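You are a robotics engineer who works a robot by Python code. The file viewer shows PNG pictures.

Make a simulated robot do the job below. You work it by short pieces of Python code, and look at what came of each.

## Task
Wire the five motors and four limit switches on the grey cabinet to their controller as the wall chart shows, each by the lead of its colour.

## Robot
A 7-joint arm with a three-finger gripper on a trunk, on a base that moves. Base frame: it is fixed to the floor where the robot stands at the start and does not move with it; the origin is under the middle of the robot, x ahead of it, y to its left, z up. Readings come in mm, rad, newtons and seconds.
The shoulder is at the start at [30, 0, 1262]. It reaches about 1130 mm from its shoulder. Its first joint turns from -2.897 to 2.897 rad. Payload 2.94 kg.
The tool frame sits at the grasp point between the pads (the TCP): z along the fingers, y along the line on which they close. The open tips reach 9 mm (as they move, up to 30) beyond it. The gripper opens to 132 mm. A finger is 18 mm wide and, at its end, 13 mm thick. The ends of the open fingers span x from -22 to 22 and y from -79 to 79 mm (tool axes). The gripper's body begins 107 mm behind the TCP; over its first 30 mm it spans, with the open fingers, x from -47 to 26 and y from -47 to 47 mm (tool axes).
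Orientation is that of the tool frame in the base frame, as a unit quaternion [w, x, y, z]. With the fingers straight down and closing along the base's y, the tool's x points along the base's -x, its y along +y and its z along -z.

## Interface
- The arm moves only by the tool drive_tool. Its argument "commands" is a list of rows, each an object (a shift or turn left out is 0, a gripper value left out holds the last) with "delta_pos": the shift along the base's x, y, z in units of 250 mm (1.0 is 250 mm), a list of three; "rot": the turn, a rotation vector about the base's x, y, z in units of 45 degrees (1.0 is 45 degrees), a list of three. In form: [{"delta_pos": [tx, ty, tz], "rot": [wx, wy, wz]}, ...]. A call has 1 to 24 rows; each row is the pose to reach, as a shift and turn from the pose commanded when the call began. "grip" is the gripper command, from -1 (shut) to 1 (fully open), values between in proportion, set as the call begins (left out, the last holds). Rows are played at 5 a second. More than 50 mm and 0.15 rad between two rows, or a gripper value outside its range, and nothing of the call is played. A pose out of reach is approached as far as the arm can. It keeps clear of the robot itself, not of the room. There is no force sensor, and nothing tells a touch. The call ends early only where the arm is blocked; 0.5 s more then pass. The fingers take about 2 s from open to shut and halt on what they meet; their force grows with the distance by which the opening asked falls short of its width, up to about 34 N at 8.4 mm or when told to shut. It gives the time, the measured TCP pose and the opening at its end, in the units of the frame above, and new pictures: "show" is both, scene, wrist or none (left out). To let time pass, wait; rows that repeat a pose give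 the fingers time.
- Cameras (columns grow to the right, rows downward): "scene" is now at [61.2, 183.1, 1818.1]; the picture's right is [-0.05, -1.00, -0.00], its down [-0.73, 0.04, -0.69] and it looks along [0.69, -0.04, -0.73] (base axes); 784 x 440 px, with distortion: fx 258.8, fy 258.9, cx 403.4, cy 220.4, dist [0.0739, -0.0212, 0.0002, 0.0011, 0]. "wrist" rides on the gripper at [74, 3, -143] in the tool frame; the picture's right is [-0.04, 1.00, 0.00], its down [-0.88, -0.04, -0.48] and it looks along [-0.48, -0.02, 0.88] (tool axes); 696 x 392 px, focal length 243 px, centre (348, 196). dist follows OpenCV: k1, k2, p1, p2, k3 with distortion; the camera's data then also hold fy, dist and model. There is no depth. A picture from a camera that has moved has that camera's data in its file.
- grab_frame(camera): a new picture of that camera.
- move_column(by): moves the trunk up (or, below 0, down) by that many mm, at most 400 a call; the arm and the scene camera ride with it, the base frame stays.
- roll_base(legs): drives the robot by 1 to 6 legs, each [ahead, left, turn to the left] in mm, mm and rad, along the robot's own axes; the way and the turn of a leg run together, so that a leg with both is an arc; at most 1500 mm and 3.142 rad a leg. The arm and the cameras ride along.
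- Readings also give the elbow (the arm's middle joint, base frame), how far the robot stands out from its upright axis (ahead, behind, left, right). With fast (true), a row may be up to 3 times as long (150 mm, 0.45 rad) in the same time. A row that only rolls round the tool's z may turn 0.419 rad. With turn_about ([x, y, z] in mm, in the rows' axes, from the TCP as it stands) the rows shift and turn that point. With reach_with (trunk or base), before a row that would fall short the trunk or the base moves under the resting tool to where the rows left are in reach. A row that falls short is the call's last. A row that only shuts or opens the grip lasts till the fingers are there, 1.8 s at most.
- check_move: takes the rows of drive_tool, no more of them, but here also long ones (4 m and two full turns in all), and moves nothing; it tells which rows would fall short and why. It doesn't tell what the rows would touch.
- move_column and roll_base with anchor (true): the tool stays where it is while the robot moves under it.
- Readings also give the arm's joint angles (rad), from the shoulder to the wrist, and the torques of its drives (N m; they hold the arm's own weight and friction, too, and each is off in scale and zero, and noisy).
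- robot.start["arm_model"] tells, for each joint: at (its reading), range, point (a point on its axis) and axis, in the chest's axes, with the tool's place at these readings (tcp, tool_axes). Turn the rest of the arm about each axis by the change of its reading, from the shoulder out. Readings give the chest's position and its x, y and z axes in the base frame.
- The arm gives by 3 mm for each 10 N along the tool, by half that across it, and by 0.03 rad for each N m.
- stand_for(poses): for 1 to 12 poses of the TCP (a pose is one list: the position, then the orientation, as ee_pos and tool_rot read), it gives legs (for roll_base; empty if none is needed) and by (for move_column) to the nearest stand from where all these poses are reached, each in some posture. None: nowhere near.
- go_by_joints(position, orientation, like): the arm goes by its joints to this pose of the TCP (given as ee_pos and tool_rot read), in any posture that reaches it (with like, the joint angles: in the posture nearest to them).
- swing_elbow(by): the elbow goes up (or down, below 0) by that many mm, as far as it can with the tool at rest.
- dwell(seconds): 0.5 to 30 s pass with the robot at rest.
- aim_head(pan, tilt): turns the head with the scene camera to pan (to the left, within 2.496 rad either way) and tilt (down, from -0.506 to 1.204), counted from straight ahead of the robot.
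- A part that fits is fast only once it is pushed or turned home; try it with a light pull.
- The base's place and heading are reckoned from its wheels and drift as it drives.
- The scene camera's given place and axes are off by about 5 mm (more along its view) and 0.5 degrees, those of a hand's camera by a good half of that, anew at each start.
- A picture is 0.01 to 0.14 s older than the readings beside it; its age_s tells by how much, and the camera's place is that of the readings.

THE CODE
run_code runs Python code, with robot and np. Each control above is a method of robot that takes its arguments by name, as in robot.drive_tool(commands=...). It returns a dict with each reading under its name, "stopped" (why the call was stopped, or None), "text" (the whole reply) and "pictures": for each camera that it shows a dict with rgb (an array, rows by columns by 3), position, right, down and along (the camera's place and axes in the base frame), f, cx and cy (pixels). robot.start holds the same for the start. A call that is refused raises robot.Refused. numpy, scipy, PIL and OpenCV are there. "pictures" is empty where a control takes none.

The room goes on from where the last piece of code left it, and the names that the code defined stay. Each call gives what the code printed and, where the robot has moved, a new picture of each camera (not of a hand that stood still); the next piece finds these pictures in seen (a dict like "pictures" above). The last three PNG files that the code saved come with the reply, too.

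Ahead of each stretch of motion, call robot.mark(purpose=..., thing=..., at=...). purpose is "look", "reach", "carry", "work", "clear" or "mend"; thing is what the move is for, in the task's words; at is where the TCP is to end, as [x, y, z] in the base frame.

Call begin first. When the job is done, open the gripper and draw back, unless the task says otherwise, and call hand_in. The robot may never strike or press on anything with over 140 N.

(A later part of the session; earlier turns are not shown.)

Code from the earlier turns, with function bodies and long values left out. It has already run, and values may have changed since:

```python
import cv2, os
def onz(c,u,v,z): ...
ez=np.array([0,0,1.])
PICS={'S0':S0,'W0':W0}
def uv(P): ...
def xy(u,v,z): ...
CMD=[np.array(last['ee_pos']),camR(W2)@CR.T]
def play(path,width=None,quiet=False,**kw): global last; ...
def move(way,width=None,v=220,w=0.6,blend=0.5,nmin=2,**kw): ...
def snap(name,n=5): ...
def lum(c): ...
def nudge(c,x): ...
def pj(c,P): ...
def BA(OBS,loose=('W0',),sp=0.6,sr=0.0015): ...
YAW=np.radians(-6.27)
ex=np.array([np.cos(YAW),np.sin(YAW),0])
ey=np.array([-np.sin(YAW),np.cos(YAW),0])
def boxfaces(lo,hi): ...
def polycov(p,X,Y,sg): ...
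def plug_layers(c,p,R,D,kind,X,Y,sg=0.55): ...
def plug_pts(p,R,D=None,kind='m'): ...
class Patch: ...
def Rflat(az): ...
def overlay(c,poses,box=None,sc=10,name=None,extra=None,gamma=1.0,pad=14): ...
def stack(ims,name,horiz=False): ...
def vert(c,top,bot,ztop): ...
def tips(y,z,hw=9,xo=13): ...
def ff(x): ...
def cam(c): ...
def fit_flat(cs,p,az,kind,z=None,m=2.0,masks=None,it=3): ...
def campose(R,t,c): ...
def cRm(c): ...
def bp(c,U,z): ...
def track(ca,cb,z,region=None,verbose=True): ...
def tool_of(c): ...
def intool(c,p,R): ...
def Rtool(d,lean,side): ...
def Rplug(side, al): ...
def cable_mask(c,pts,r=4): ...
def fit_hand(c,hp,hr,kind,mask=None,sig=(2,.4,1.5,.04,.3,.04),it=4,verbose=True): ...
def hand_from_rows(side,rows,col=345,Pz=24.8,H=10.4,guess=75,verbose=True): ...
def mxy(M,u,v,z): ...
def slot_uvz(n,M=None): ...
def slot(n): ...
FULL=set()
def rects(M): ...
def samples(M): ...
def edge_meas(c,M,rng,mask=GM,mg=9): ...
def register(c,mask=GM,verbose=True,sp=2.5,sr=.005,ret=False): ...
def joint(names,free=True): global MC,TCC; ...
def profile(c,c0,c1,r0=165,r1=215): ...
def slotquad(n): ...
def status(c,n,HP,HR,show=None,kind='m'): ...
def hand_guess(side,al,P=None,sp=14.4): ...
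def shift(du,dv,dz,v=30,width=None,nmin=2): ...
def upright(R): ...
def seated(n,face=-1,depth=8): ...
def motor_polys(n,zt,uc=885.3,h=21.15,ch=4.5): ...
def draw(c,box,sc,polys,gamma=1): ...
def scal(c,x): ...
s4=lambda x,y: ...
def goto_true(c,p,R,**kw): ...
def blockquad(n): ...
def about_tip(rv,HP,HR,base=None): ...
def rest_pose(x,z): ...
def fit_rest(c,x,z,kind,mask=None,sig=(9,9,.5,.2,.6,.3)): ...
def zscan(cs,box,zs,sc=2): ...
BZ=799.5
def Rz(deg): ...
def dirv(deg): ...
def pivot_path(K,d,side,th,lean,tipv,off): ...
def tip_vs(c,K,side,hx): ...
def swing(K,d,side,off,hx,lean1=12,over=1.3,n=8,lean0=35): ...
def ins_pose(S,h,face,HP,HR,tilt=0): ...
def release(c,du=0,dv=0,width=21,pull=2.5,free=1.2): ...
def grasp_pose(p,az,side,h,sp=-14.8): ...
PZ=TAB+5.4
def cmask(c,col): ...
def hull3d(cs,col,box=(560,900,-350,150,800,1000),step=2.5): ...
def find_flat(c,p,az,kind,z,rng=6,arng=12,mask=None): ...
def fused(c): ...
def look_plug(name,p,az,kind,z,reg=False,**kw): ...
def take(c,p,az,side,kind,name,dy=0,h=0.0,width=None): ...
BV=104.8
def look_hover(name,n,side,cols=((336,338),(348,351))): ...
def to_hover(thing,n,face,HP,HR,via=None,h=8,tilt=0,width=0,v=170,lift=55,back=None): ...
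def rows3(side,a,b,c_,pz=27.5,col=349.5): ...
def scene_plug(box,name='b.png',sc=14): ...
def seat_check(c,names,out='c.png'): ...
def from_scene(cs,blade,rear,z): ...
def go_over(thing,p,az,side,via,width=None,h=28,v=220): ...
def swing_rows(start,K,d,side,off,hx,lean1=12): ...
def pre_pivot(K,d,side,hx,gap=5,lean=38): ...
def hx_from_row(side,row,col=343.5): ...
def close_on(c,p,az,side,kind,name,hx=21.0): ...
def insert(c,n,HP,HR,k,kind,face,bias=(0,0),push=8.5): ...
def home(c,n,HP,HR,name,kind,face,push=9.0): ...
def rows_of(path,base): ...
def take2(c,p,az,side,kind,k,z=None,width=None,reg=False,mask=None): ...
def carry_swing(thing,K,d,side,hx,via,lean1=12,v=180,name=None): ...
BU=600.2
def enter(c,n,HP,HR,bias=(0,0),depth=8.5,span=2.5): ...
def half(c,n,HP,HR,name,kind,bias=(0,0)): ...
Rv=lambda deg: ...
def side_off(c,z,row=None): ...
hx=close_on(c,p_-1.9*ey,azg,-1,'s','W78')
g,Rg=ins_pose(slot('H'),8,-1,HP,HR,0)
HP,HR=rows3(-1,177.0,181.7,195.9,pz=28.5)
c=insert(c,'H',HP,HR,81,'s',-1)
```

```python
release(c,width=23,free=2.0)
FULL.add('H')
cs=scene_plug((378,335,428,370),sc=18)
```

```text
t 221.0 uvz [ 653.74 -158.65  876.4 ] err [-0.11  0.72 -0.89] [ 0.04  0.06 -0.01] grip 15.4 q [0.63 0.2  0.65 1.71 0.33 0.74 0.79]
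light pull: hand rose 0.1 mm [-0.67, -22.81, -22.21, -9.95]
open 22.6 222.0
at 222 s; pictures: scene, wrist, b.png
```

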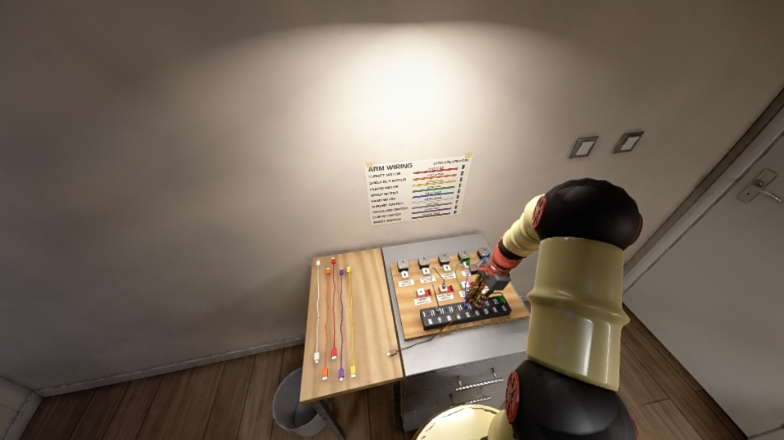

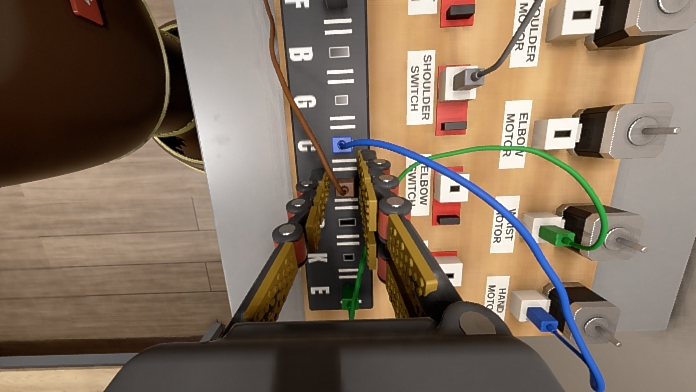

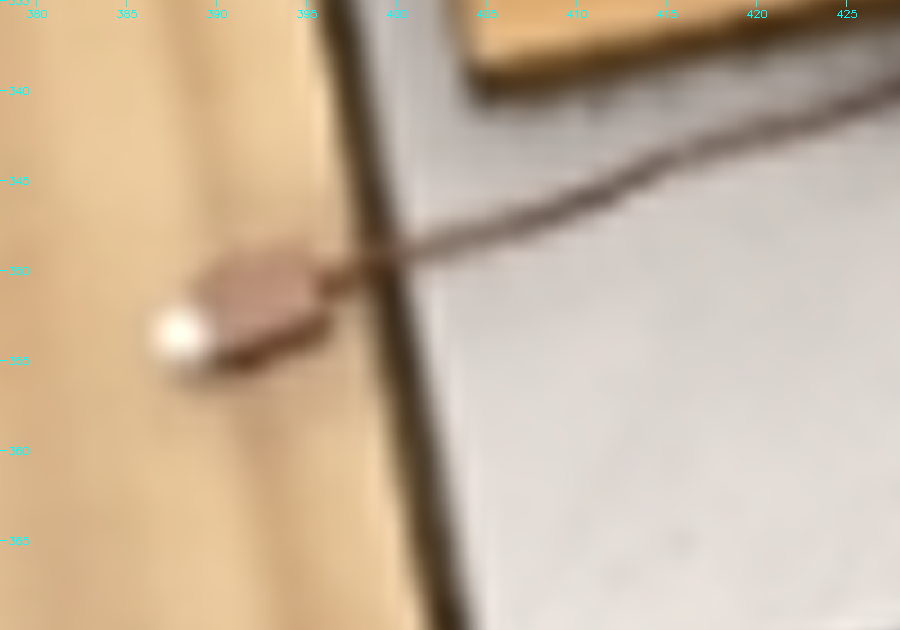

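```python
pg,azg=from_scene(cs,(387.9,353.5),(395.6,350.6),PZ)
go_over('brown lead, second plug',pg,azg,-1,[(CMD[0]-75*CMD[1][:,2]+xy(-5,0,0),None),(xy(600,-130,1000),Rv(115)),(xy(570,30,970),Rv(200))],width=25,h=18)
c,pg,azg=look_plug('W83',pg,azg,'s',PZ)
```

```text
[571.54 162.38 782.9 ] 96.14089134426523
every row is in reach
t 229.4 uvz [572.93 141.92 829.4 ] err [-0.89  0.72  2.1 ] [ 0.09 -0.07 -0.2 ] grip 24.5 q [-0.2  -0.    0.81  1.97  0.    0.36 -1.36]
plug [569.47 161.04 782.9 ] az 99.0 in tool [-19.57   0.97  45.82] true-cmd [-1.33  0.47  1.41]
at 229 s; pictures: scene, wrist, a.png
```

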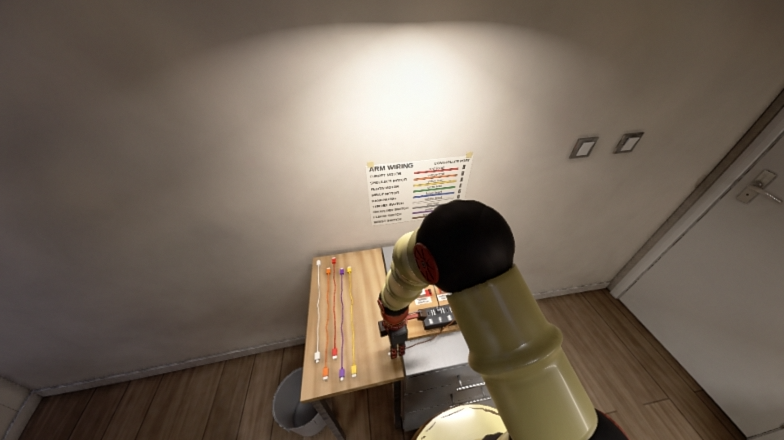

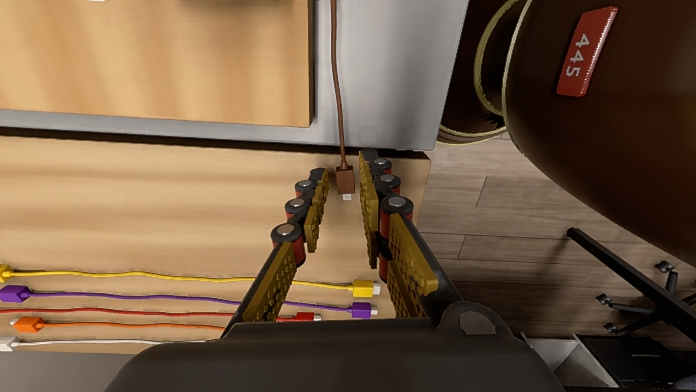

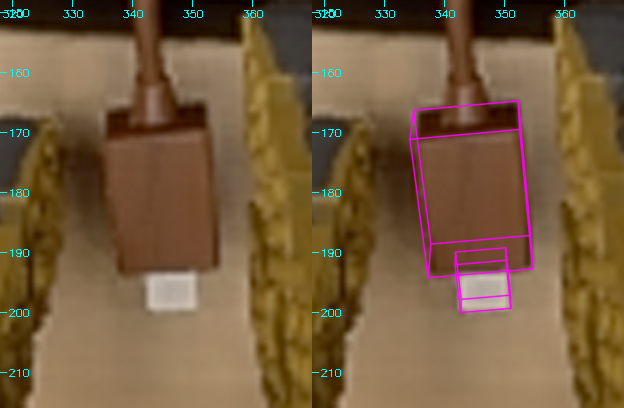

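```python
hx=take2(c,pg,azg,-1,'s',84)
```

```text
low look [569.32 160.37 782.9 ] az 98.5 [-20.32   1.25  29.1 ]
last step [-1.37 -0.95 -3.02]
t 231.9 uvz [571.58 138.65 809.1 ] err [-1.16 -0.23  1.23] [-0.04 -0.17 -0.11] grip 15.3 q [-0.2   0.03  0.84  1.96  0.    0.31 -1.42]
edges col 343.5: 207.5(159) 209.0(21) 212.1(14) 213.6(72)
hx 21.8 [0.18, -15.88, -18.87, -6.97]
at 232 s; pictures: scene, wrist, a.png
```

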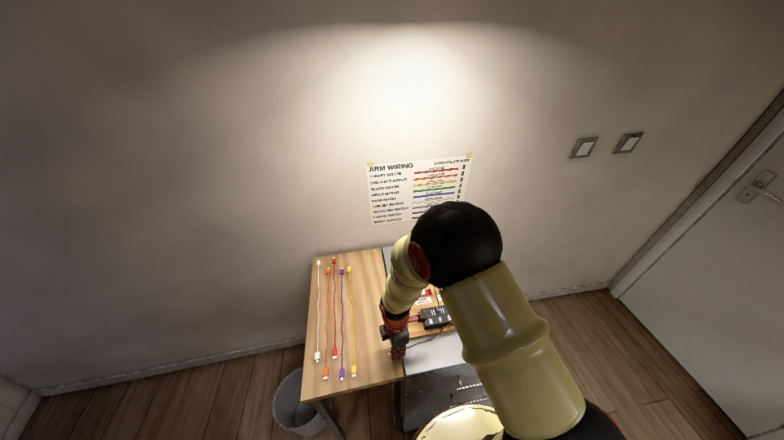

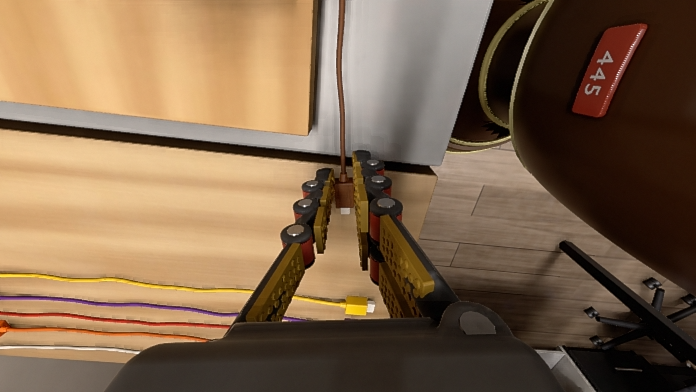

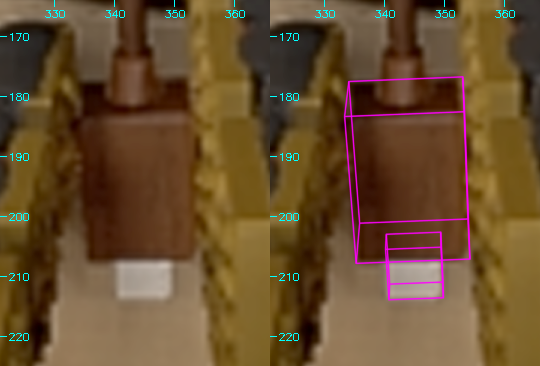

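```python
carry_swing('brown lead, second plug',xy(BU,72,BZ-4),ex,-1,hx,[(CMD[0]+xy(-2,-4,28),None)],lean1=12,name='W86')
```

```text
every row is in reach
t 237.7 uvz [596.38  73.17 846.9 ] err [-2.83  1.17  1.91] [-0.08  0.07  0.05] grip 15.3 q [0.   0.11 0.74 1.83 0.04 0.67 0.07]
edges col 337.0: 175.3(41) 181.9(23) 196.5(63) 200.4(13) 201.8(20) 203.6(50) 206.4(23)
edges col 349.5: 174.7(17) 181.8(24) 196.2(47) 197.6(14) 198.7(13)
at 238 s; pictures: scene, wrist, a.png
```

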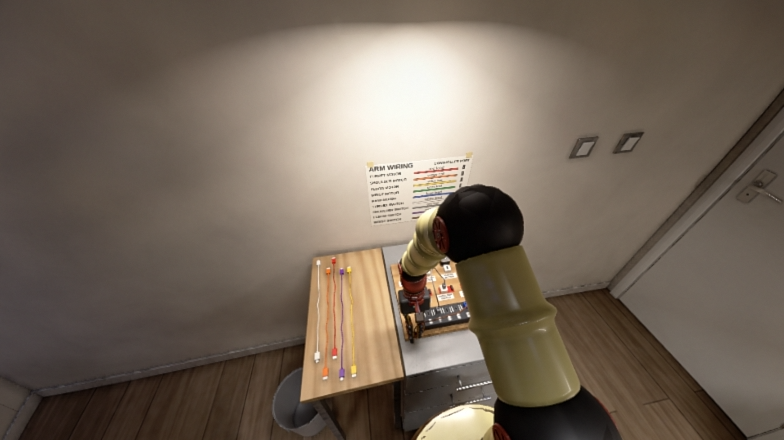

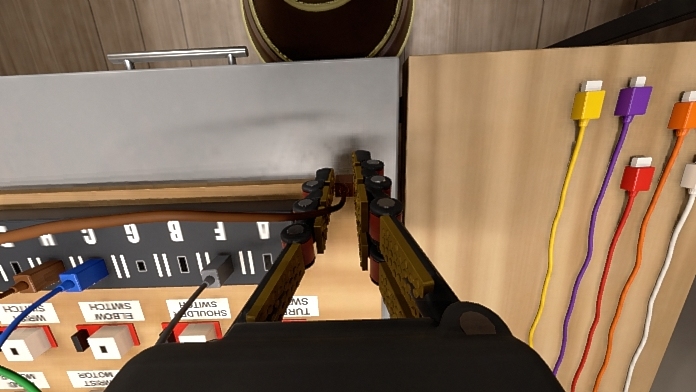

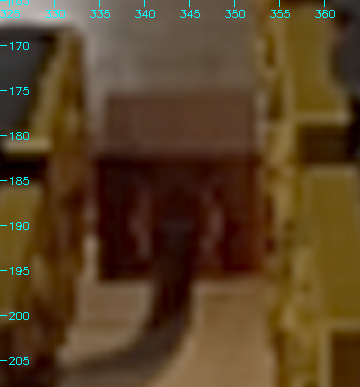

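```python
HP,HR=rows3(-1,175.0,181.9,196.3,pz=28.5)
g,Rg=ins_pose(slot('S4'),8,-1,HP,HR,0); print(uv(g),Rg)
to_hover('brown lead, plug to the wrist switch','S4',-1,HP,HR,via=[(xy(585,10,985),Rv(150)),(xy(620,-190,1040),Rv(105)),(xy(725,-285,1010),Rg)],lift=45,back=-6*ex)
c=look_hover('W87','S4',-1)
```

```text
P x,z, swing [-6.99 28.13 81.37] res [ 0.31  1.55 -1.96 -0.53 -0.5 ] tip [-10.35   0.    50.28]
[ 753.71 -258.67  876.13] [[ 0.11  0.99  0.02]
 [ 0.98 -0.11  0.15]
 [ 0.15  0.   -0.99]]
every row is in reach
t 243.6 uvz [ 751.35 -257.78  877.2 ] err [-3.56  0.88  1.87] [-0.1   0.04  0.26] grip 14.9 q [0.65 0.45 0.53 1.39 0.17 0.85 0.91]
reg n 166 med px 0.15 corr [ 0.31 -0.68 -0.05] [-0.23 -0.02  0.07]
edges col 337.0: 167.5(30) 174.5(148) 182.3(27) 183.5(67) 184.7(40) 196.6(20) 202.6(14) 204.2(17) 205.5(15)
edges col 349.5: 166.5(20) 173.6(22) 202.1(19)
at 244 s; pictures: scene, wrist, a.png
```

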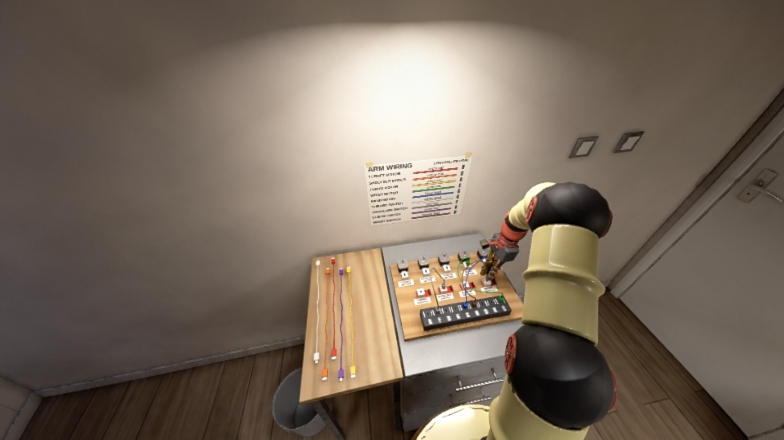

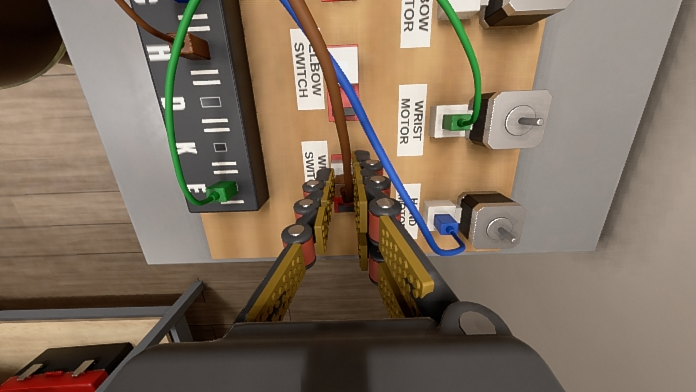

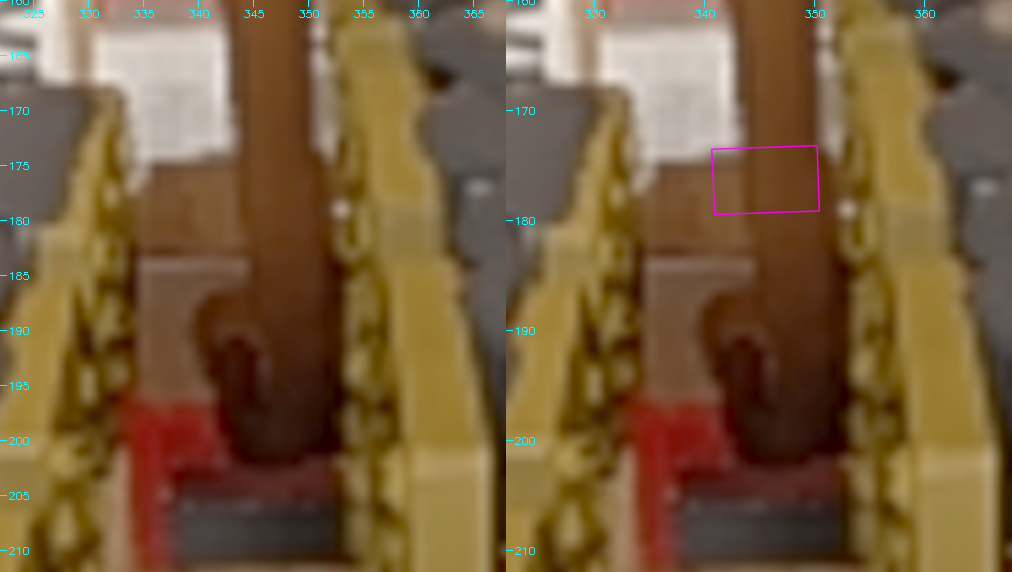

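```python
HP,HR=rows3(-1,174.5,182.9,196.6,pz=28.5,col=337.5)
c=insert(c,'S4',HP,HR,88,'s',-1)
profile(c,336,338,170,205);
```

```text
P x,z, swing [-6.85 28.29 84.42] res [ 0.19  0.79 -1.05 -0.3  -0.45] tip [-9.03  0.   50.58]
tip-slot uvz [-0.85  1.56  9.19] tilt u,v deg -0.1 2.7 twist 0.2 tool-cmd [-1.95  0.54  2.09]
half [0.8, -23.65, -21.73, -11.52]
edges col 349.5: 173.9(43) 202.3(35)
tip-slot uvz [ 0.5  -0.13 -4.88] tilt u,v deg -0.3 0.3 twist 0.2 tool-cmd [-1.28  0.14  5.71]
home [1.19, -15.82, -15.82, -9.19]
edges col 349.5: 174.3(42) 202.6(28)
tip-slot uvz [ 0.49 -0.15 -7.48] tilt u,v deg -0.3 0.2 twist 0.2 tool-cmd [-1.3   0.17 11.61]
edges col 337.0: 173.1(21) 174.5(151) 176.0(20) 182.3(45) 183.5(53) 184.8(30) 196.3(17) 197.5(26)
at 246 s; pictures: scene, wrist, a.png
```

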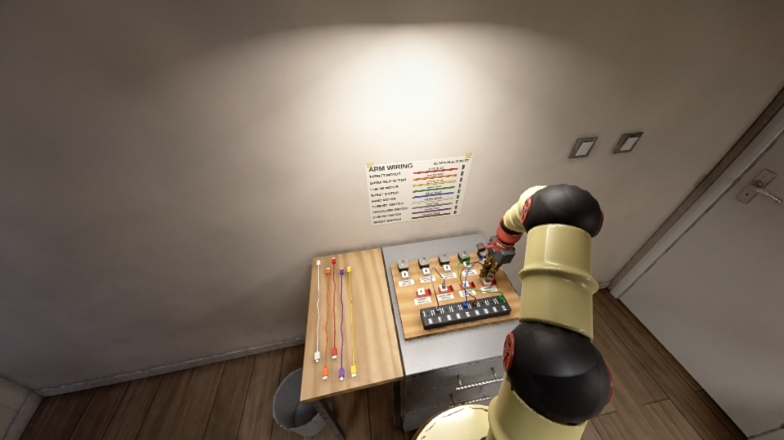

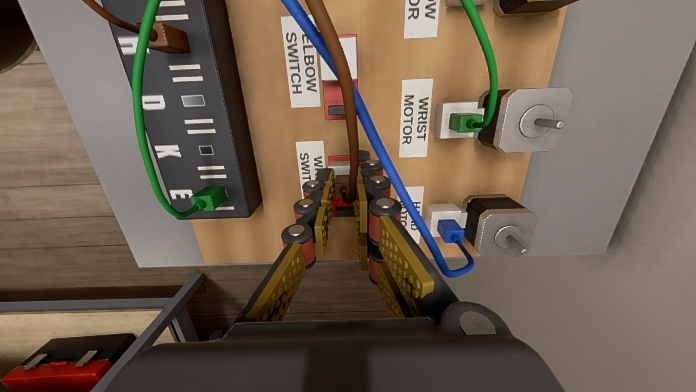

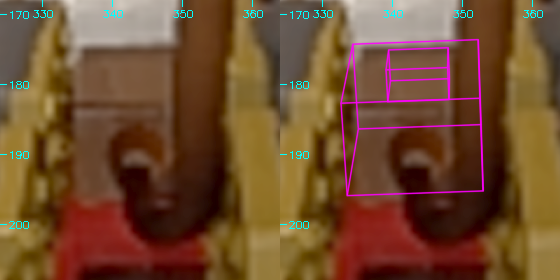

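```python
release(c,width=22,free=1.8)
FULL.add('S4')
move([(CMD[0]-85*CMD[1][:,2]+xy(-4,-6,0),None)],v=120)
c=register(cam(snap('W90')))
seat_check(c,[('S4',-1),('H',-1),('M5',-1),('M4',-1),('E',-1)])
cs=scene_plug((395,235,530,345),sc=8)
```

```text
t 247.1 uvz [ 754.62 -258.23  861.3 ] err [-1.14 -0.4  -0.02] [0.05 0.15 0.27] grip 14.9 q [0.63 0.46 0.55 1.39 0.13 0.8  0.95]
light pull: hand rose 0.0 mm [2.43, -28.06, -24.83, -12.32]
open 22.1 248.0
t 249.4 uvz [ 750.48 -273.67  946.7 ] err [-1.27 -1.03  0.84] [0.05 0.16 0.11] grip 22.1 q [0.65 0.37 0.48 1.4  0.11 0.94 0.95]
reg n 194 med px 0.15 corr [ 0.81 -1.35 -1.32] [-0.02  0.05 -0.03]
at 249 s; pictures: scene, wrist, c.png, b.png
```

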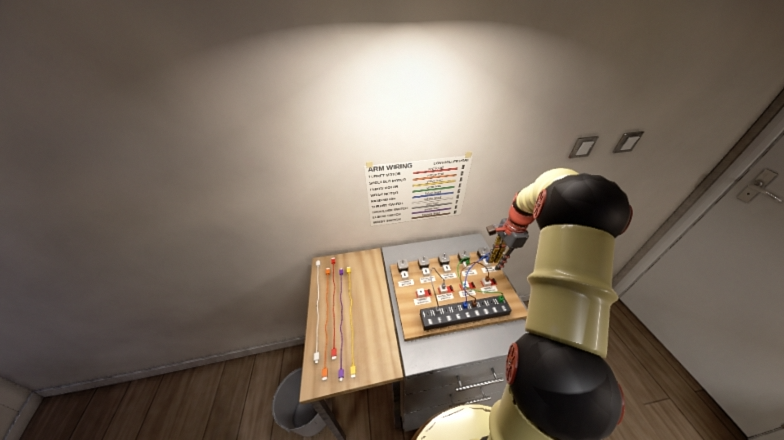

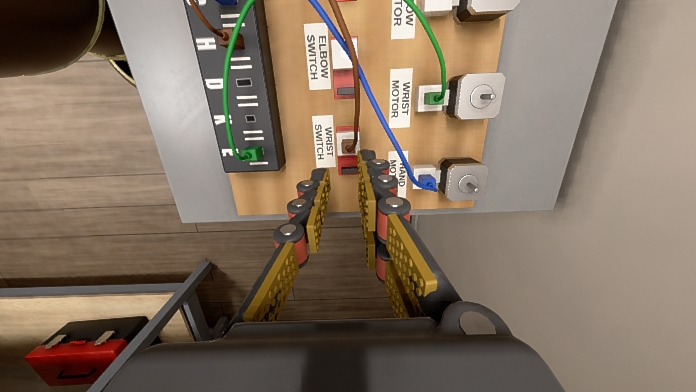

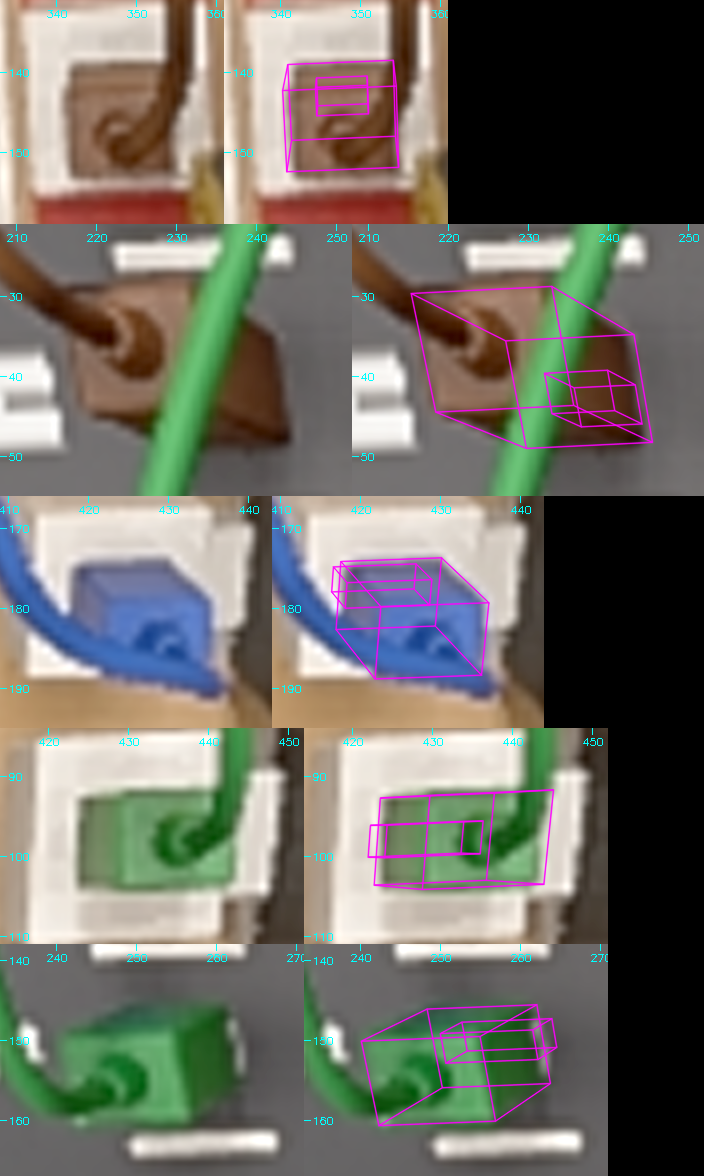

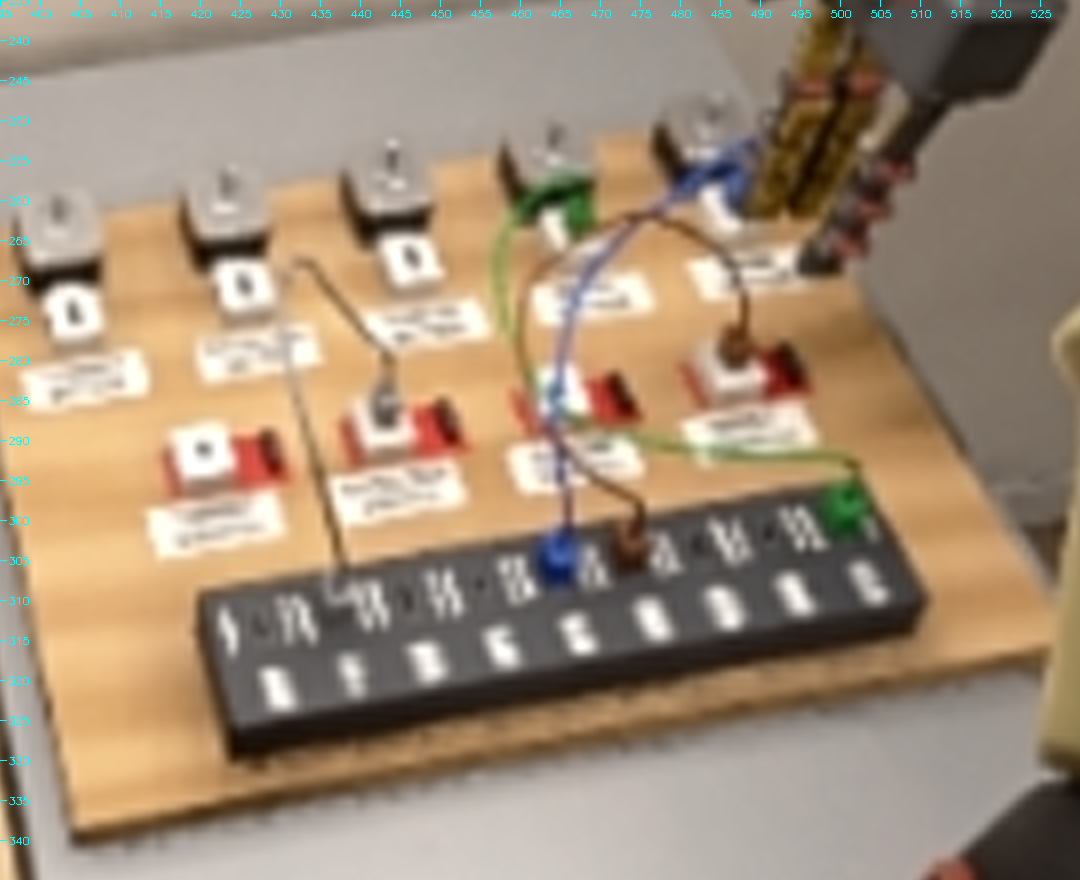

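```python
def cmask(rgb,col):
    h=cv2.cvtColor(rgb,cv2.COLOR_RGB2HSV).astype(int); H,S,V=h[...,0],h[...,1],h[...,2]
    return dict(green=(H>45)&(H<85)&(S>90),blue=(H>100)&(H<122)&(S>110),brown=(H<16)&(S>120)&(V<135)&(V>40),yellow=(H>21)&(H<32)&(S>150)&(V>140),purple=(H>128)&(H<150)&(S>90),red=((H<5)|(H>172))&(S>150),orange=(H>7)&(H<16)&(S>180)&(V>150))[col]
def trace(cs,pts,cw,col):
    D=cv2.distanceTransform((~cmask(cw['rgb'],col)).astype('u1'),cv2.DIST_L2,3); out=[]
    for px in pts:
        zs=np.arange(830,1040,2.); P=np.array([onz(cs,*px,z) for z in zs]); q=pj(cw,P); ok=(q[:,0]>1)&(q[:,0]<694)&(q[:,1]>1)&(q[:,1]<390)&((P-cw['position'])@cw['along']>15)
        d=np.full(len(zs),99.); d[ok]=D[q[ok,1].astype(int),q[ok,0].astype(int)]; hit=np.where(d<1)[0]
        gr=np.split(hit,np.where(np.diff(hit)>1)[0]+1) if len(hit) else []
        print(col,px,[np.round(uv(P[g].mean(0))).astype(int).tolist() for g in gr])
G=[(502,293),(495,291.5),(485,291.7),(474,290),(467,287),(460,280),(457,270),(458.5,262),(462,258.5)]
B=[(465.5,295),(465,285),(466,275),(469,268),(475,262),(481,257),(489,253)]
BR=[(470,293),(464,288),(460.5,282),(460,274),(462,268),(468,264),(475,262),(483,265),(488,271)]
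c82=register(cam(PICS['W82']),verbose=False)
trace(cs,G,c,'green');trace(cs,G,c82,'green');trace(cs,B,c,'blue');trace(cs,B,c82,'blue');trace(cs,BR,c,'brown')
```

```text
green (502, 293) [[658, -263, 873]]
green (495, 291.5) [[658, -231, 892]]
green (485, 291.7) [[663, -197, 892]]
green (474, 290) [[679, -164, 889]]
green (467, 287) []
green (460, 280) []
green (457, 270) []
green (458.5, 262) [[844, -176, 840], [825, -165, 866]]
green (462, 258.5) [[816, -172, 896]]
green (502, 293) []
green (495, 291.5) [[656, -230, 895]]
green (485, 291.7) [[662, -196, 895]]
green (474, 290) []
green (467, 287) [[690, -141, 897]]
green (460, 280) [[731, -133, 884]]
green (457, 270) [[777, -139, 882]]
green (458.5, 262) [[824, -165, 867]]
green (462, 258.5) [[834, -183, 872]]
blue (465.5, 295) []
blue (465, 285) []
blue (466, 275) [[742, -159, 893]]
blue (469, 268) [[743, -164, 932]]
blue (475, 262) [[765, -197, 931]]
blue (481, 257) [[776, -224, 940], [724, -185, 1010]]
blue (489, 253) [[820, -286, 899]]
blue (465.5, 295) [[663, -125, 894], [657, -121, 904]]
blue (465, 285) [[690, -131, 913]]
blue (466, 275) [[753, -166, 876]]
blue (469, 268) [[790, -196, 863]]
blue (475, 262) [[810, -228, 869], [779, -207, 912]]
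blue (481, 257) [[837, -268, 859]]
blue (489, 253) [[834, -297, 880], [808, -277, 914]]
brown (470, 293) [[689, -159, 856]]
brown (464, 288) []
brown (460.5, 282) [[756, -152, 831], [749, -148, 841]]
brown (460, 274) []
brown (462, 268) []
brown (468, 264) []
brown (475, 262) [[761, -194, 936]]
brown (483, 265) [[762, -232, 909], [721, -200, 968]]
brown (488, 271) [[756, -257, 873], [712, -221, 940]]
at 249 s; pictures: none, as the robot has not moved
```

```python
pg=xy(948.2,278.8,PZ); azg=YAW
go_over('yellow lead',pg,azg,-1,[(xy(770,-275,1020),Rv(95)),(xy(870,-20,1025),Rv(130)),(xy(915,220,935),Rv(172))],width=20.5,h=16)
c,pg,azg=look_plug('W91',pg,azg,'m',PZ)
```

```text
every row is in reach
t 254.5 uvz [927.79 279.8  826.6 ] err [0.89 1.   1.3 ] [ 0.    0.   -0.03] grip 20.3 q [-0.23  0.84  0.38  0.97  0.    0.94  0.34]
plug [947.23 278.71 782.9 ] az -0.8 in tool [-20.19  -0.69  43.79] true-cmd [0.14 0.63 1.39]
at 254 s; pictures: scene, wrist, a.png
```

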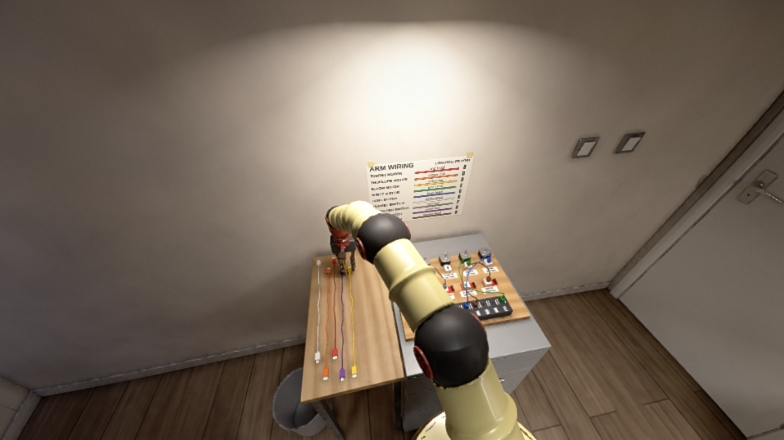

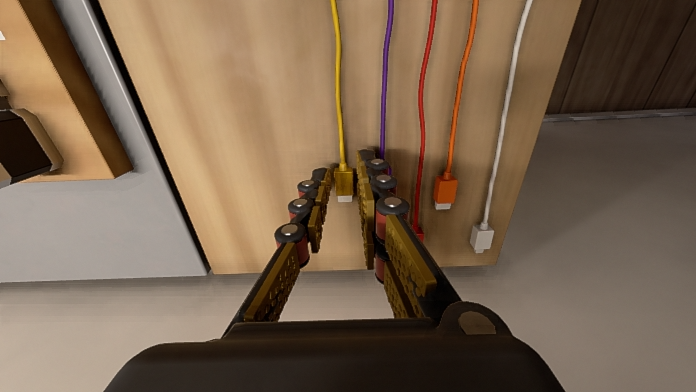

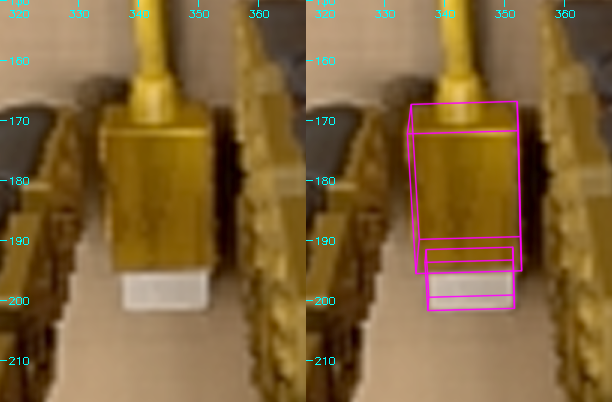

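```python
hx=take2(c,pg-0.4*ey,azg,-1,'m',92)
```

```text
low look [947.81 279.43 782.9 ] az -0.8 [-23.02   2.56  28.61]
last step [ 2.03  2.54 -2.53]
t 257.2 uvz [926.89 280.71 810.8 ] err [-1.23  0.2   2.42] [-0.47  0.14  0.28] grip 15.1 q [-0.24  0.87  0.38  0.96 -0.    0.93  0.36]
edges col 343.5: 206.2(99) 211.0(17) 212.5(107) 214.0(15)
hx 20.6 [-0.08, -34.25, -27.0, -13.15]
at 257 s; pictures: scene, wrist, a.png
```

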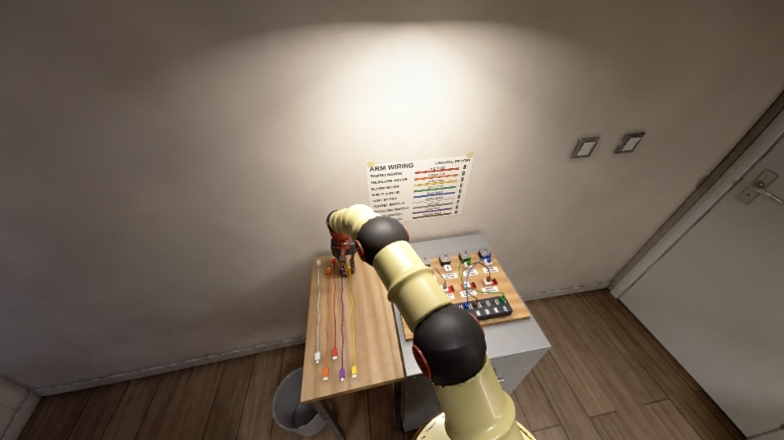

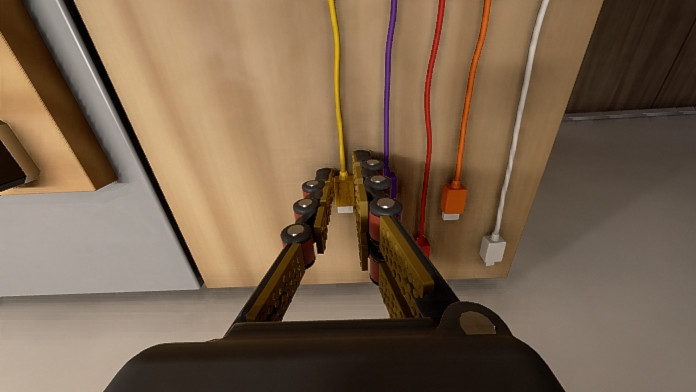

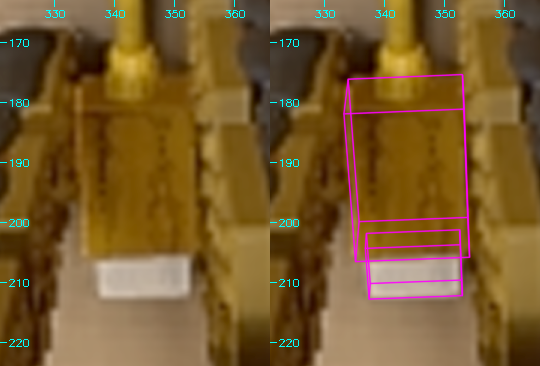

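```python
carry_swing('yellow lead',xy(880,BV,BZ-4),-ey,-1,hx+.3,[(CMD[0]+xy(-2,-4,30),None)],lean1=12,name='W94')
```

```text
every row is in reach
t 263.5 uvz [879.9  108.65 844.7 ] err [-1.3   1.66  0.6 ] [ 0.11  0.1  -0.08] grip 15.1 q [0.07 0.61 0.44 1.31 0.3  0.78 1.4 ]
edges col 337.0: 167.3(16) 171.6(15) 176.4(17) 177.6(36) 179.4(75) 180.9(76) 182.8(46) 185.4(14) 189.9(12) 193.1(12) 194.5(36) 195.7(19)
edges col 349.5: 167.6(28) 171.4(17) 174.5(15) 177.1(33) 178.4(19) 180.8(36) 194.4(93) 195.7(52) 197.0(14)
at 264 s; pictures: scene, wrist, a.png
```

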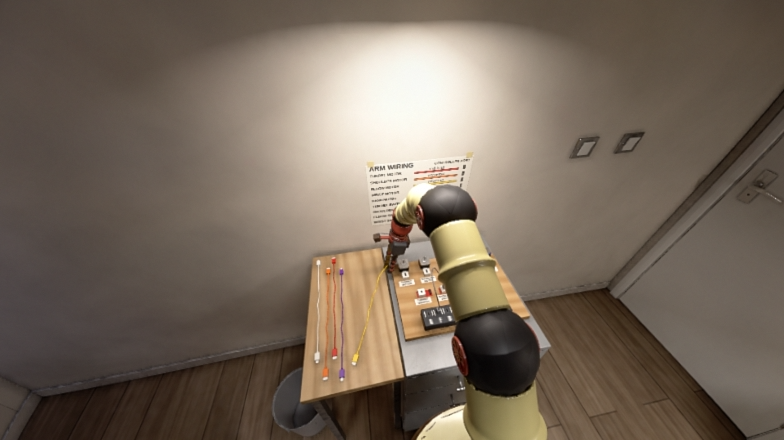

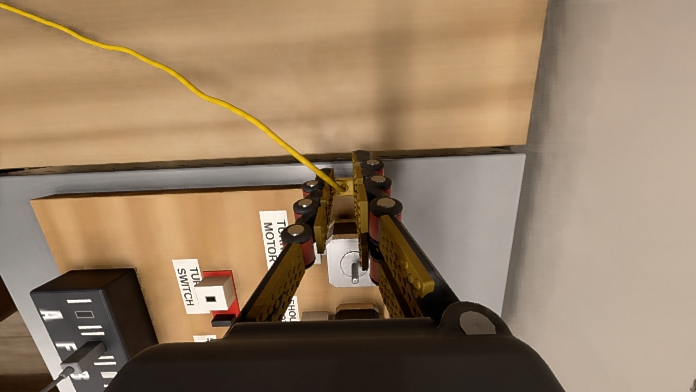

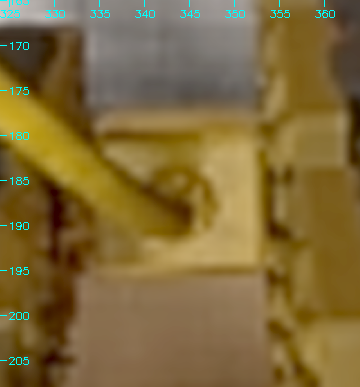

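```python
HP,HR=rows3(-1,177.2,180.3,194.8,pz=28.5)
g,Rg=ins_pose(slot('M3'),8,-1,HP,HR,2); print(uv(g),Rg)
to_hover('yellow lead, plug to the elbow motor','M3',-1,HP,HR,via=[(xy(835,80,912),Rg),(xy(832,-80,912),Rg)],lift=45,back=6*ey-10*ex,tilt=2)
c=look_hover('W95','M3',-1)
```

```text
P x,z, swing [-6.89 28.31 72.89] res [ 0.06  0.83 -0.96 -0.28 -0.46] tip [-13.48   0.    49.71]
[ 842.04 -128.13  876.32] [[ 0.09  0.99  0.07]
 [ 0.95 -0.11  0.29]
 [ 0.29  0.03 -0.96]]
every row is in reach
t 266.9 uvz [ 840.97 -128.52  876.6 ] err [-2.27 -0.4   1.08] [-0.16  0.38  0.04] grip 15.1 q [0.47 0.56 0.45 1.33 0.37 0.91 0.96]
reg n 300 med px 0.15 corr [ 1.07 -0.64  0.04] [-0.19  0.06  0.03]
edges col 337.0: 166.3(63) 172.4(27) 173.8(17) 176.6(66) 181.1(16) 184.7(14) 186.4(15) 188.5(31) 195.5(150) 197.1(20)
edges col 349.5: 167.0(13) 176.6(127) 180.4(72) 185.3(14) 187.5(16) 193.0(15) 194.6(110) 196.9(14)
at 267 s; pictures: scene, wrist, a.png
```

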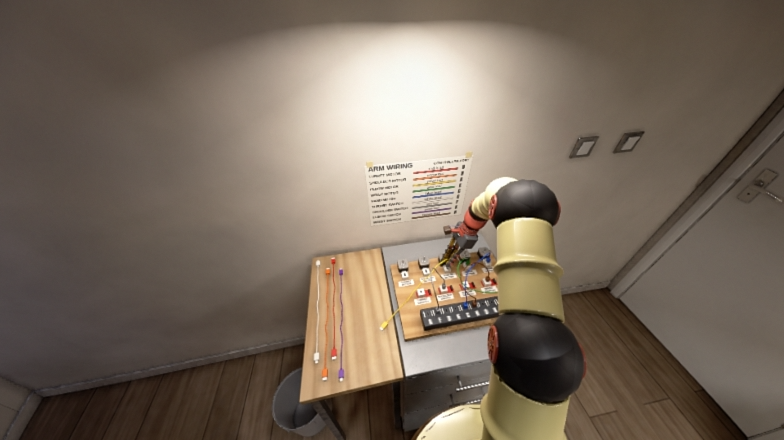

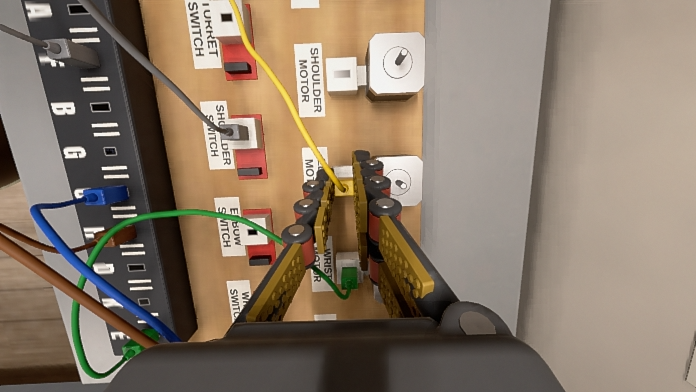

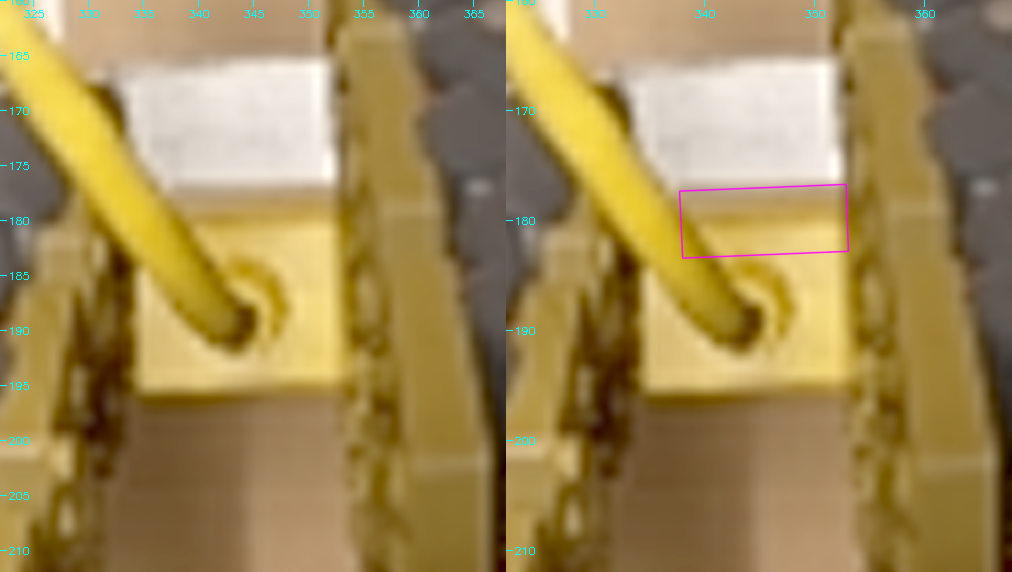

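```python
HP,HR=rows3(-1,176.7,180.2,194.8,pz=28.5)
c=insert(c,'M3',HP,HR,96,'m',-1,bias=(-.35,0))
```

```text
P x,z, swing [-6.69 28.26 73.92] res [ 0.1   1.08 -1.25 -0.34 -0.4 ] tip [-12.9    0.    49.79]
tip-slot uvz [-0.84 -0.4   8.6 ] tilt u,v deg 1.6 0.9 twist 0.1 tool-cmd [-1.71 -0.84  1.31]
half [-0.39, -24.13, -21.33, -10.27]
edges col 349.5: 176.7(96) 179.2(20) 180.6(63) 185.4(16) 194.3(70) 195.6(117) 197.3(120) 199.0(12)
tip-slot uvz [ 0.74  0.61 -2.8 ] tilt u,v deg 2.0 0.3 twist 0.1 tool-cmd [-0.93 -0.47  6.99]
NOT IN?
at 269 s; pictures: scene, wrist, a.png
```

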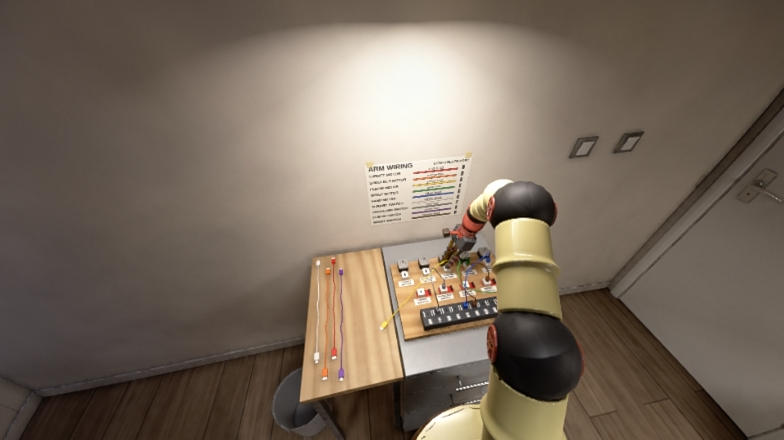

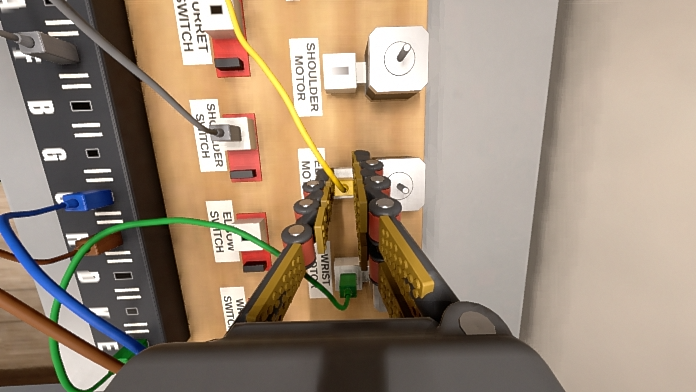

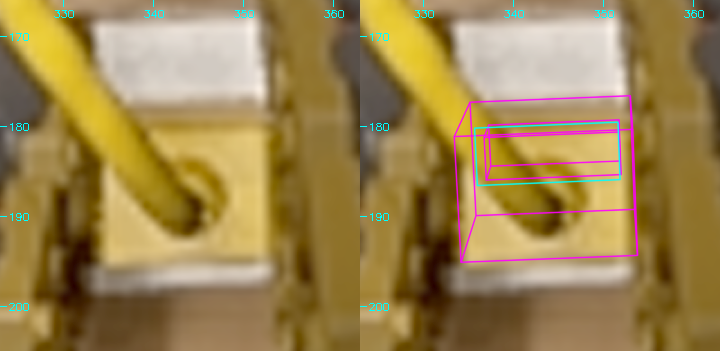

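```python
robot.mark(purpose='work',thing='yellow plug pushed home',at=(CMD[0]-9*ez).tolist())
shift(-.3,0,-4)
c=register(cam(snap('W97')),verbose=False); print(last['joint torques'][:4]); profile(c,348,351,172,205); e,p,R=status(c,'M3',HP,HR)
```

```text
t 269.3 uvz [ 840.33 -127.29  861.2 ] err [-3.1  -0.34  6.75] [ 0.01 -0.39  0.  ] grip 15.1 q [0.46 0.58 0.46 1.32 0.37 0.87 0.95]
[-0.12, -22.59, -19.62, -10.0]
edges col 349.5: 175.1(13) 176.6(100) 178.3(20) 179.4(42) 180.6(68) 185.4(18) 192.9(15) 194.3(64) 195.6(98) 198.4(103) 199.8(14)
tip-slot uvz [ 0.69  0.59 -6.8 ] tilt u,v deg 2.3 0.2 twist 0.0 tool-cmd [-0.99 -0.45  6.99]
at 269 s; pictures: scene, wrist
```

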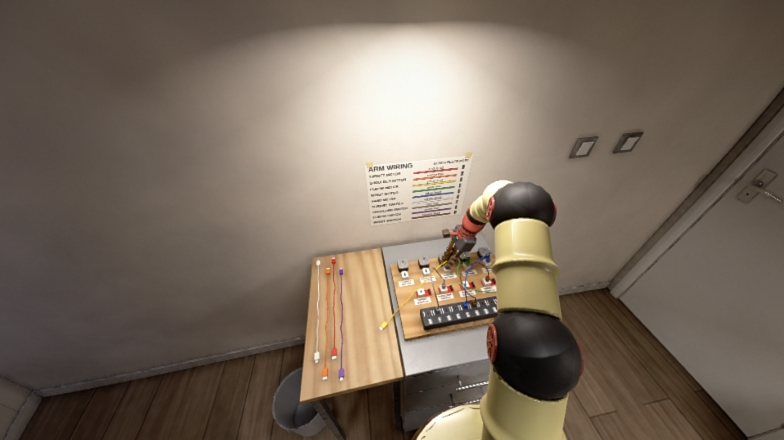

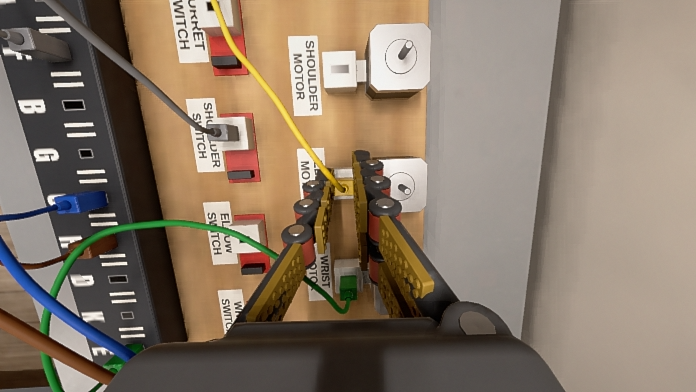

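```python
c=home(c,'M3',HP,HR,'W98','m',-1,push=5.5)
```

```text
home [0.47, -16.84, -15.46, -8.09]
edges col 349.5: 175.1(13) 176.6(99) 178.3(20) 179.4(35) 180.6(59) 185.4(17) 192.9(12) 194.3(61) 195.6(96) 198.5(116) 199.8(15)
tip-slot uvz [ 0.59  0.58 -7.58] tilt u,v deg 2.3 0.3 twist 0.0 tool-cmd [-1.02 -0.52 11.7 ]
at 270 s; pictures: scene, wrist, a.png
```

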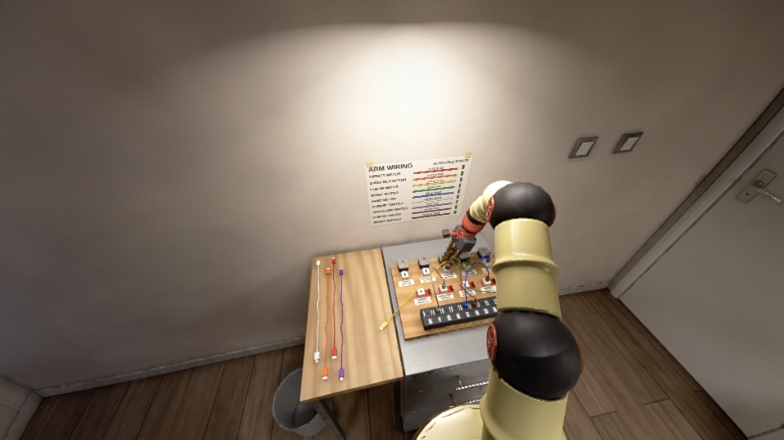

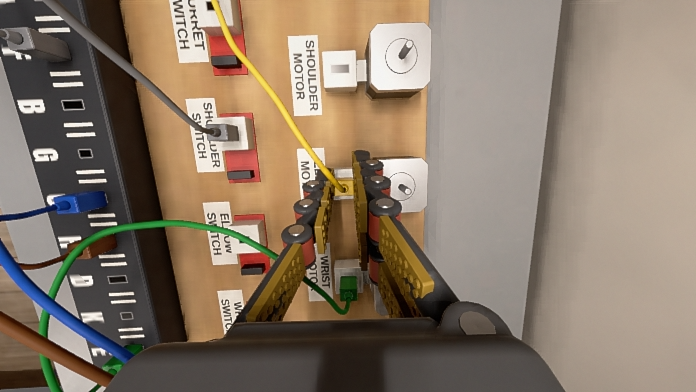

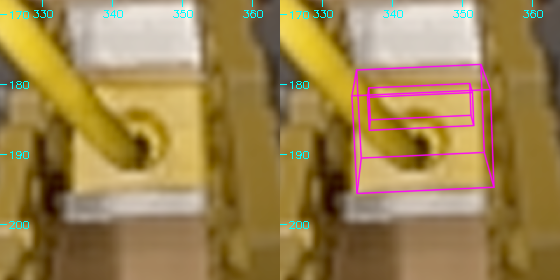

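```python
release(c,du=-1.5,width=20.5,free=1.0)
FULL.add('M3')
cs=scene_plug((368,305,418,340),sc=18)
```

```text
t 270.8 uvz [ 840.33 -127.29  861.  ] err [-1.6  -0.34 -1.15] [ 0.16 -0.2  -0.13] grip 15.1 q [0.46 0.57 0.46 1.33 0.37 0.87 0.95]
light pull: hand rose 0.0 mm [0.14, -29.82, -24.52, -11.02]
open 20.9 271.9
at 272 s; pictures: scene, wrist, b.png
```

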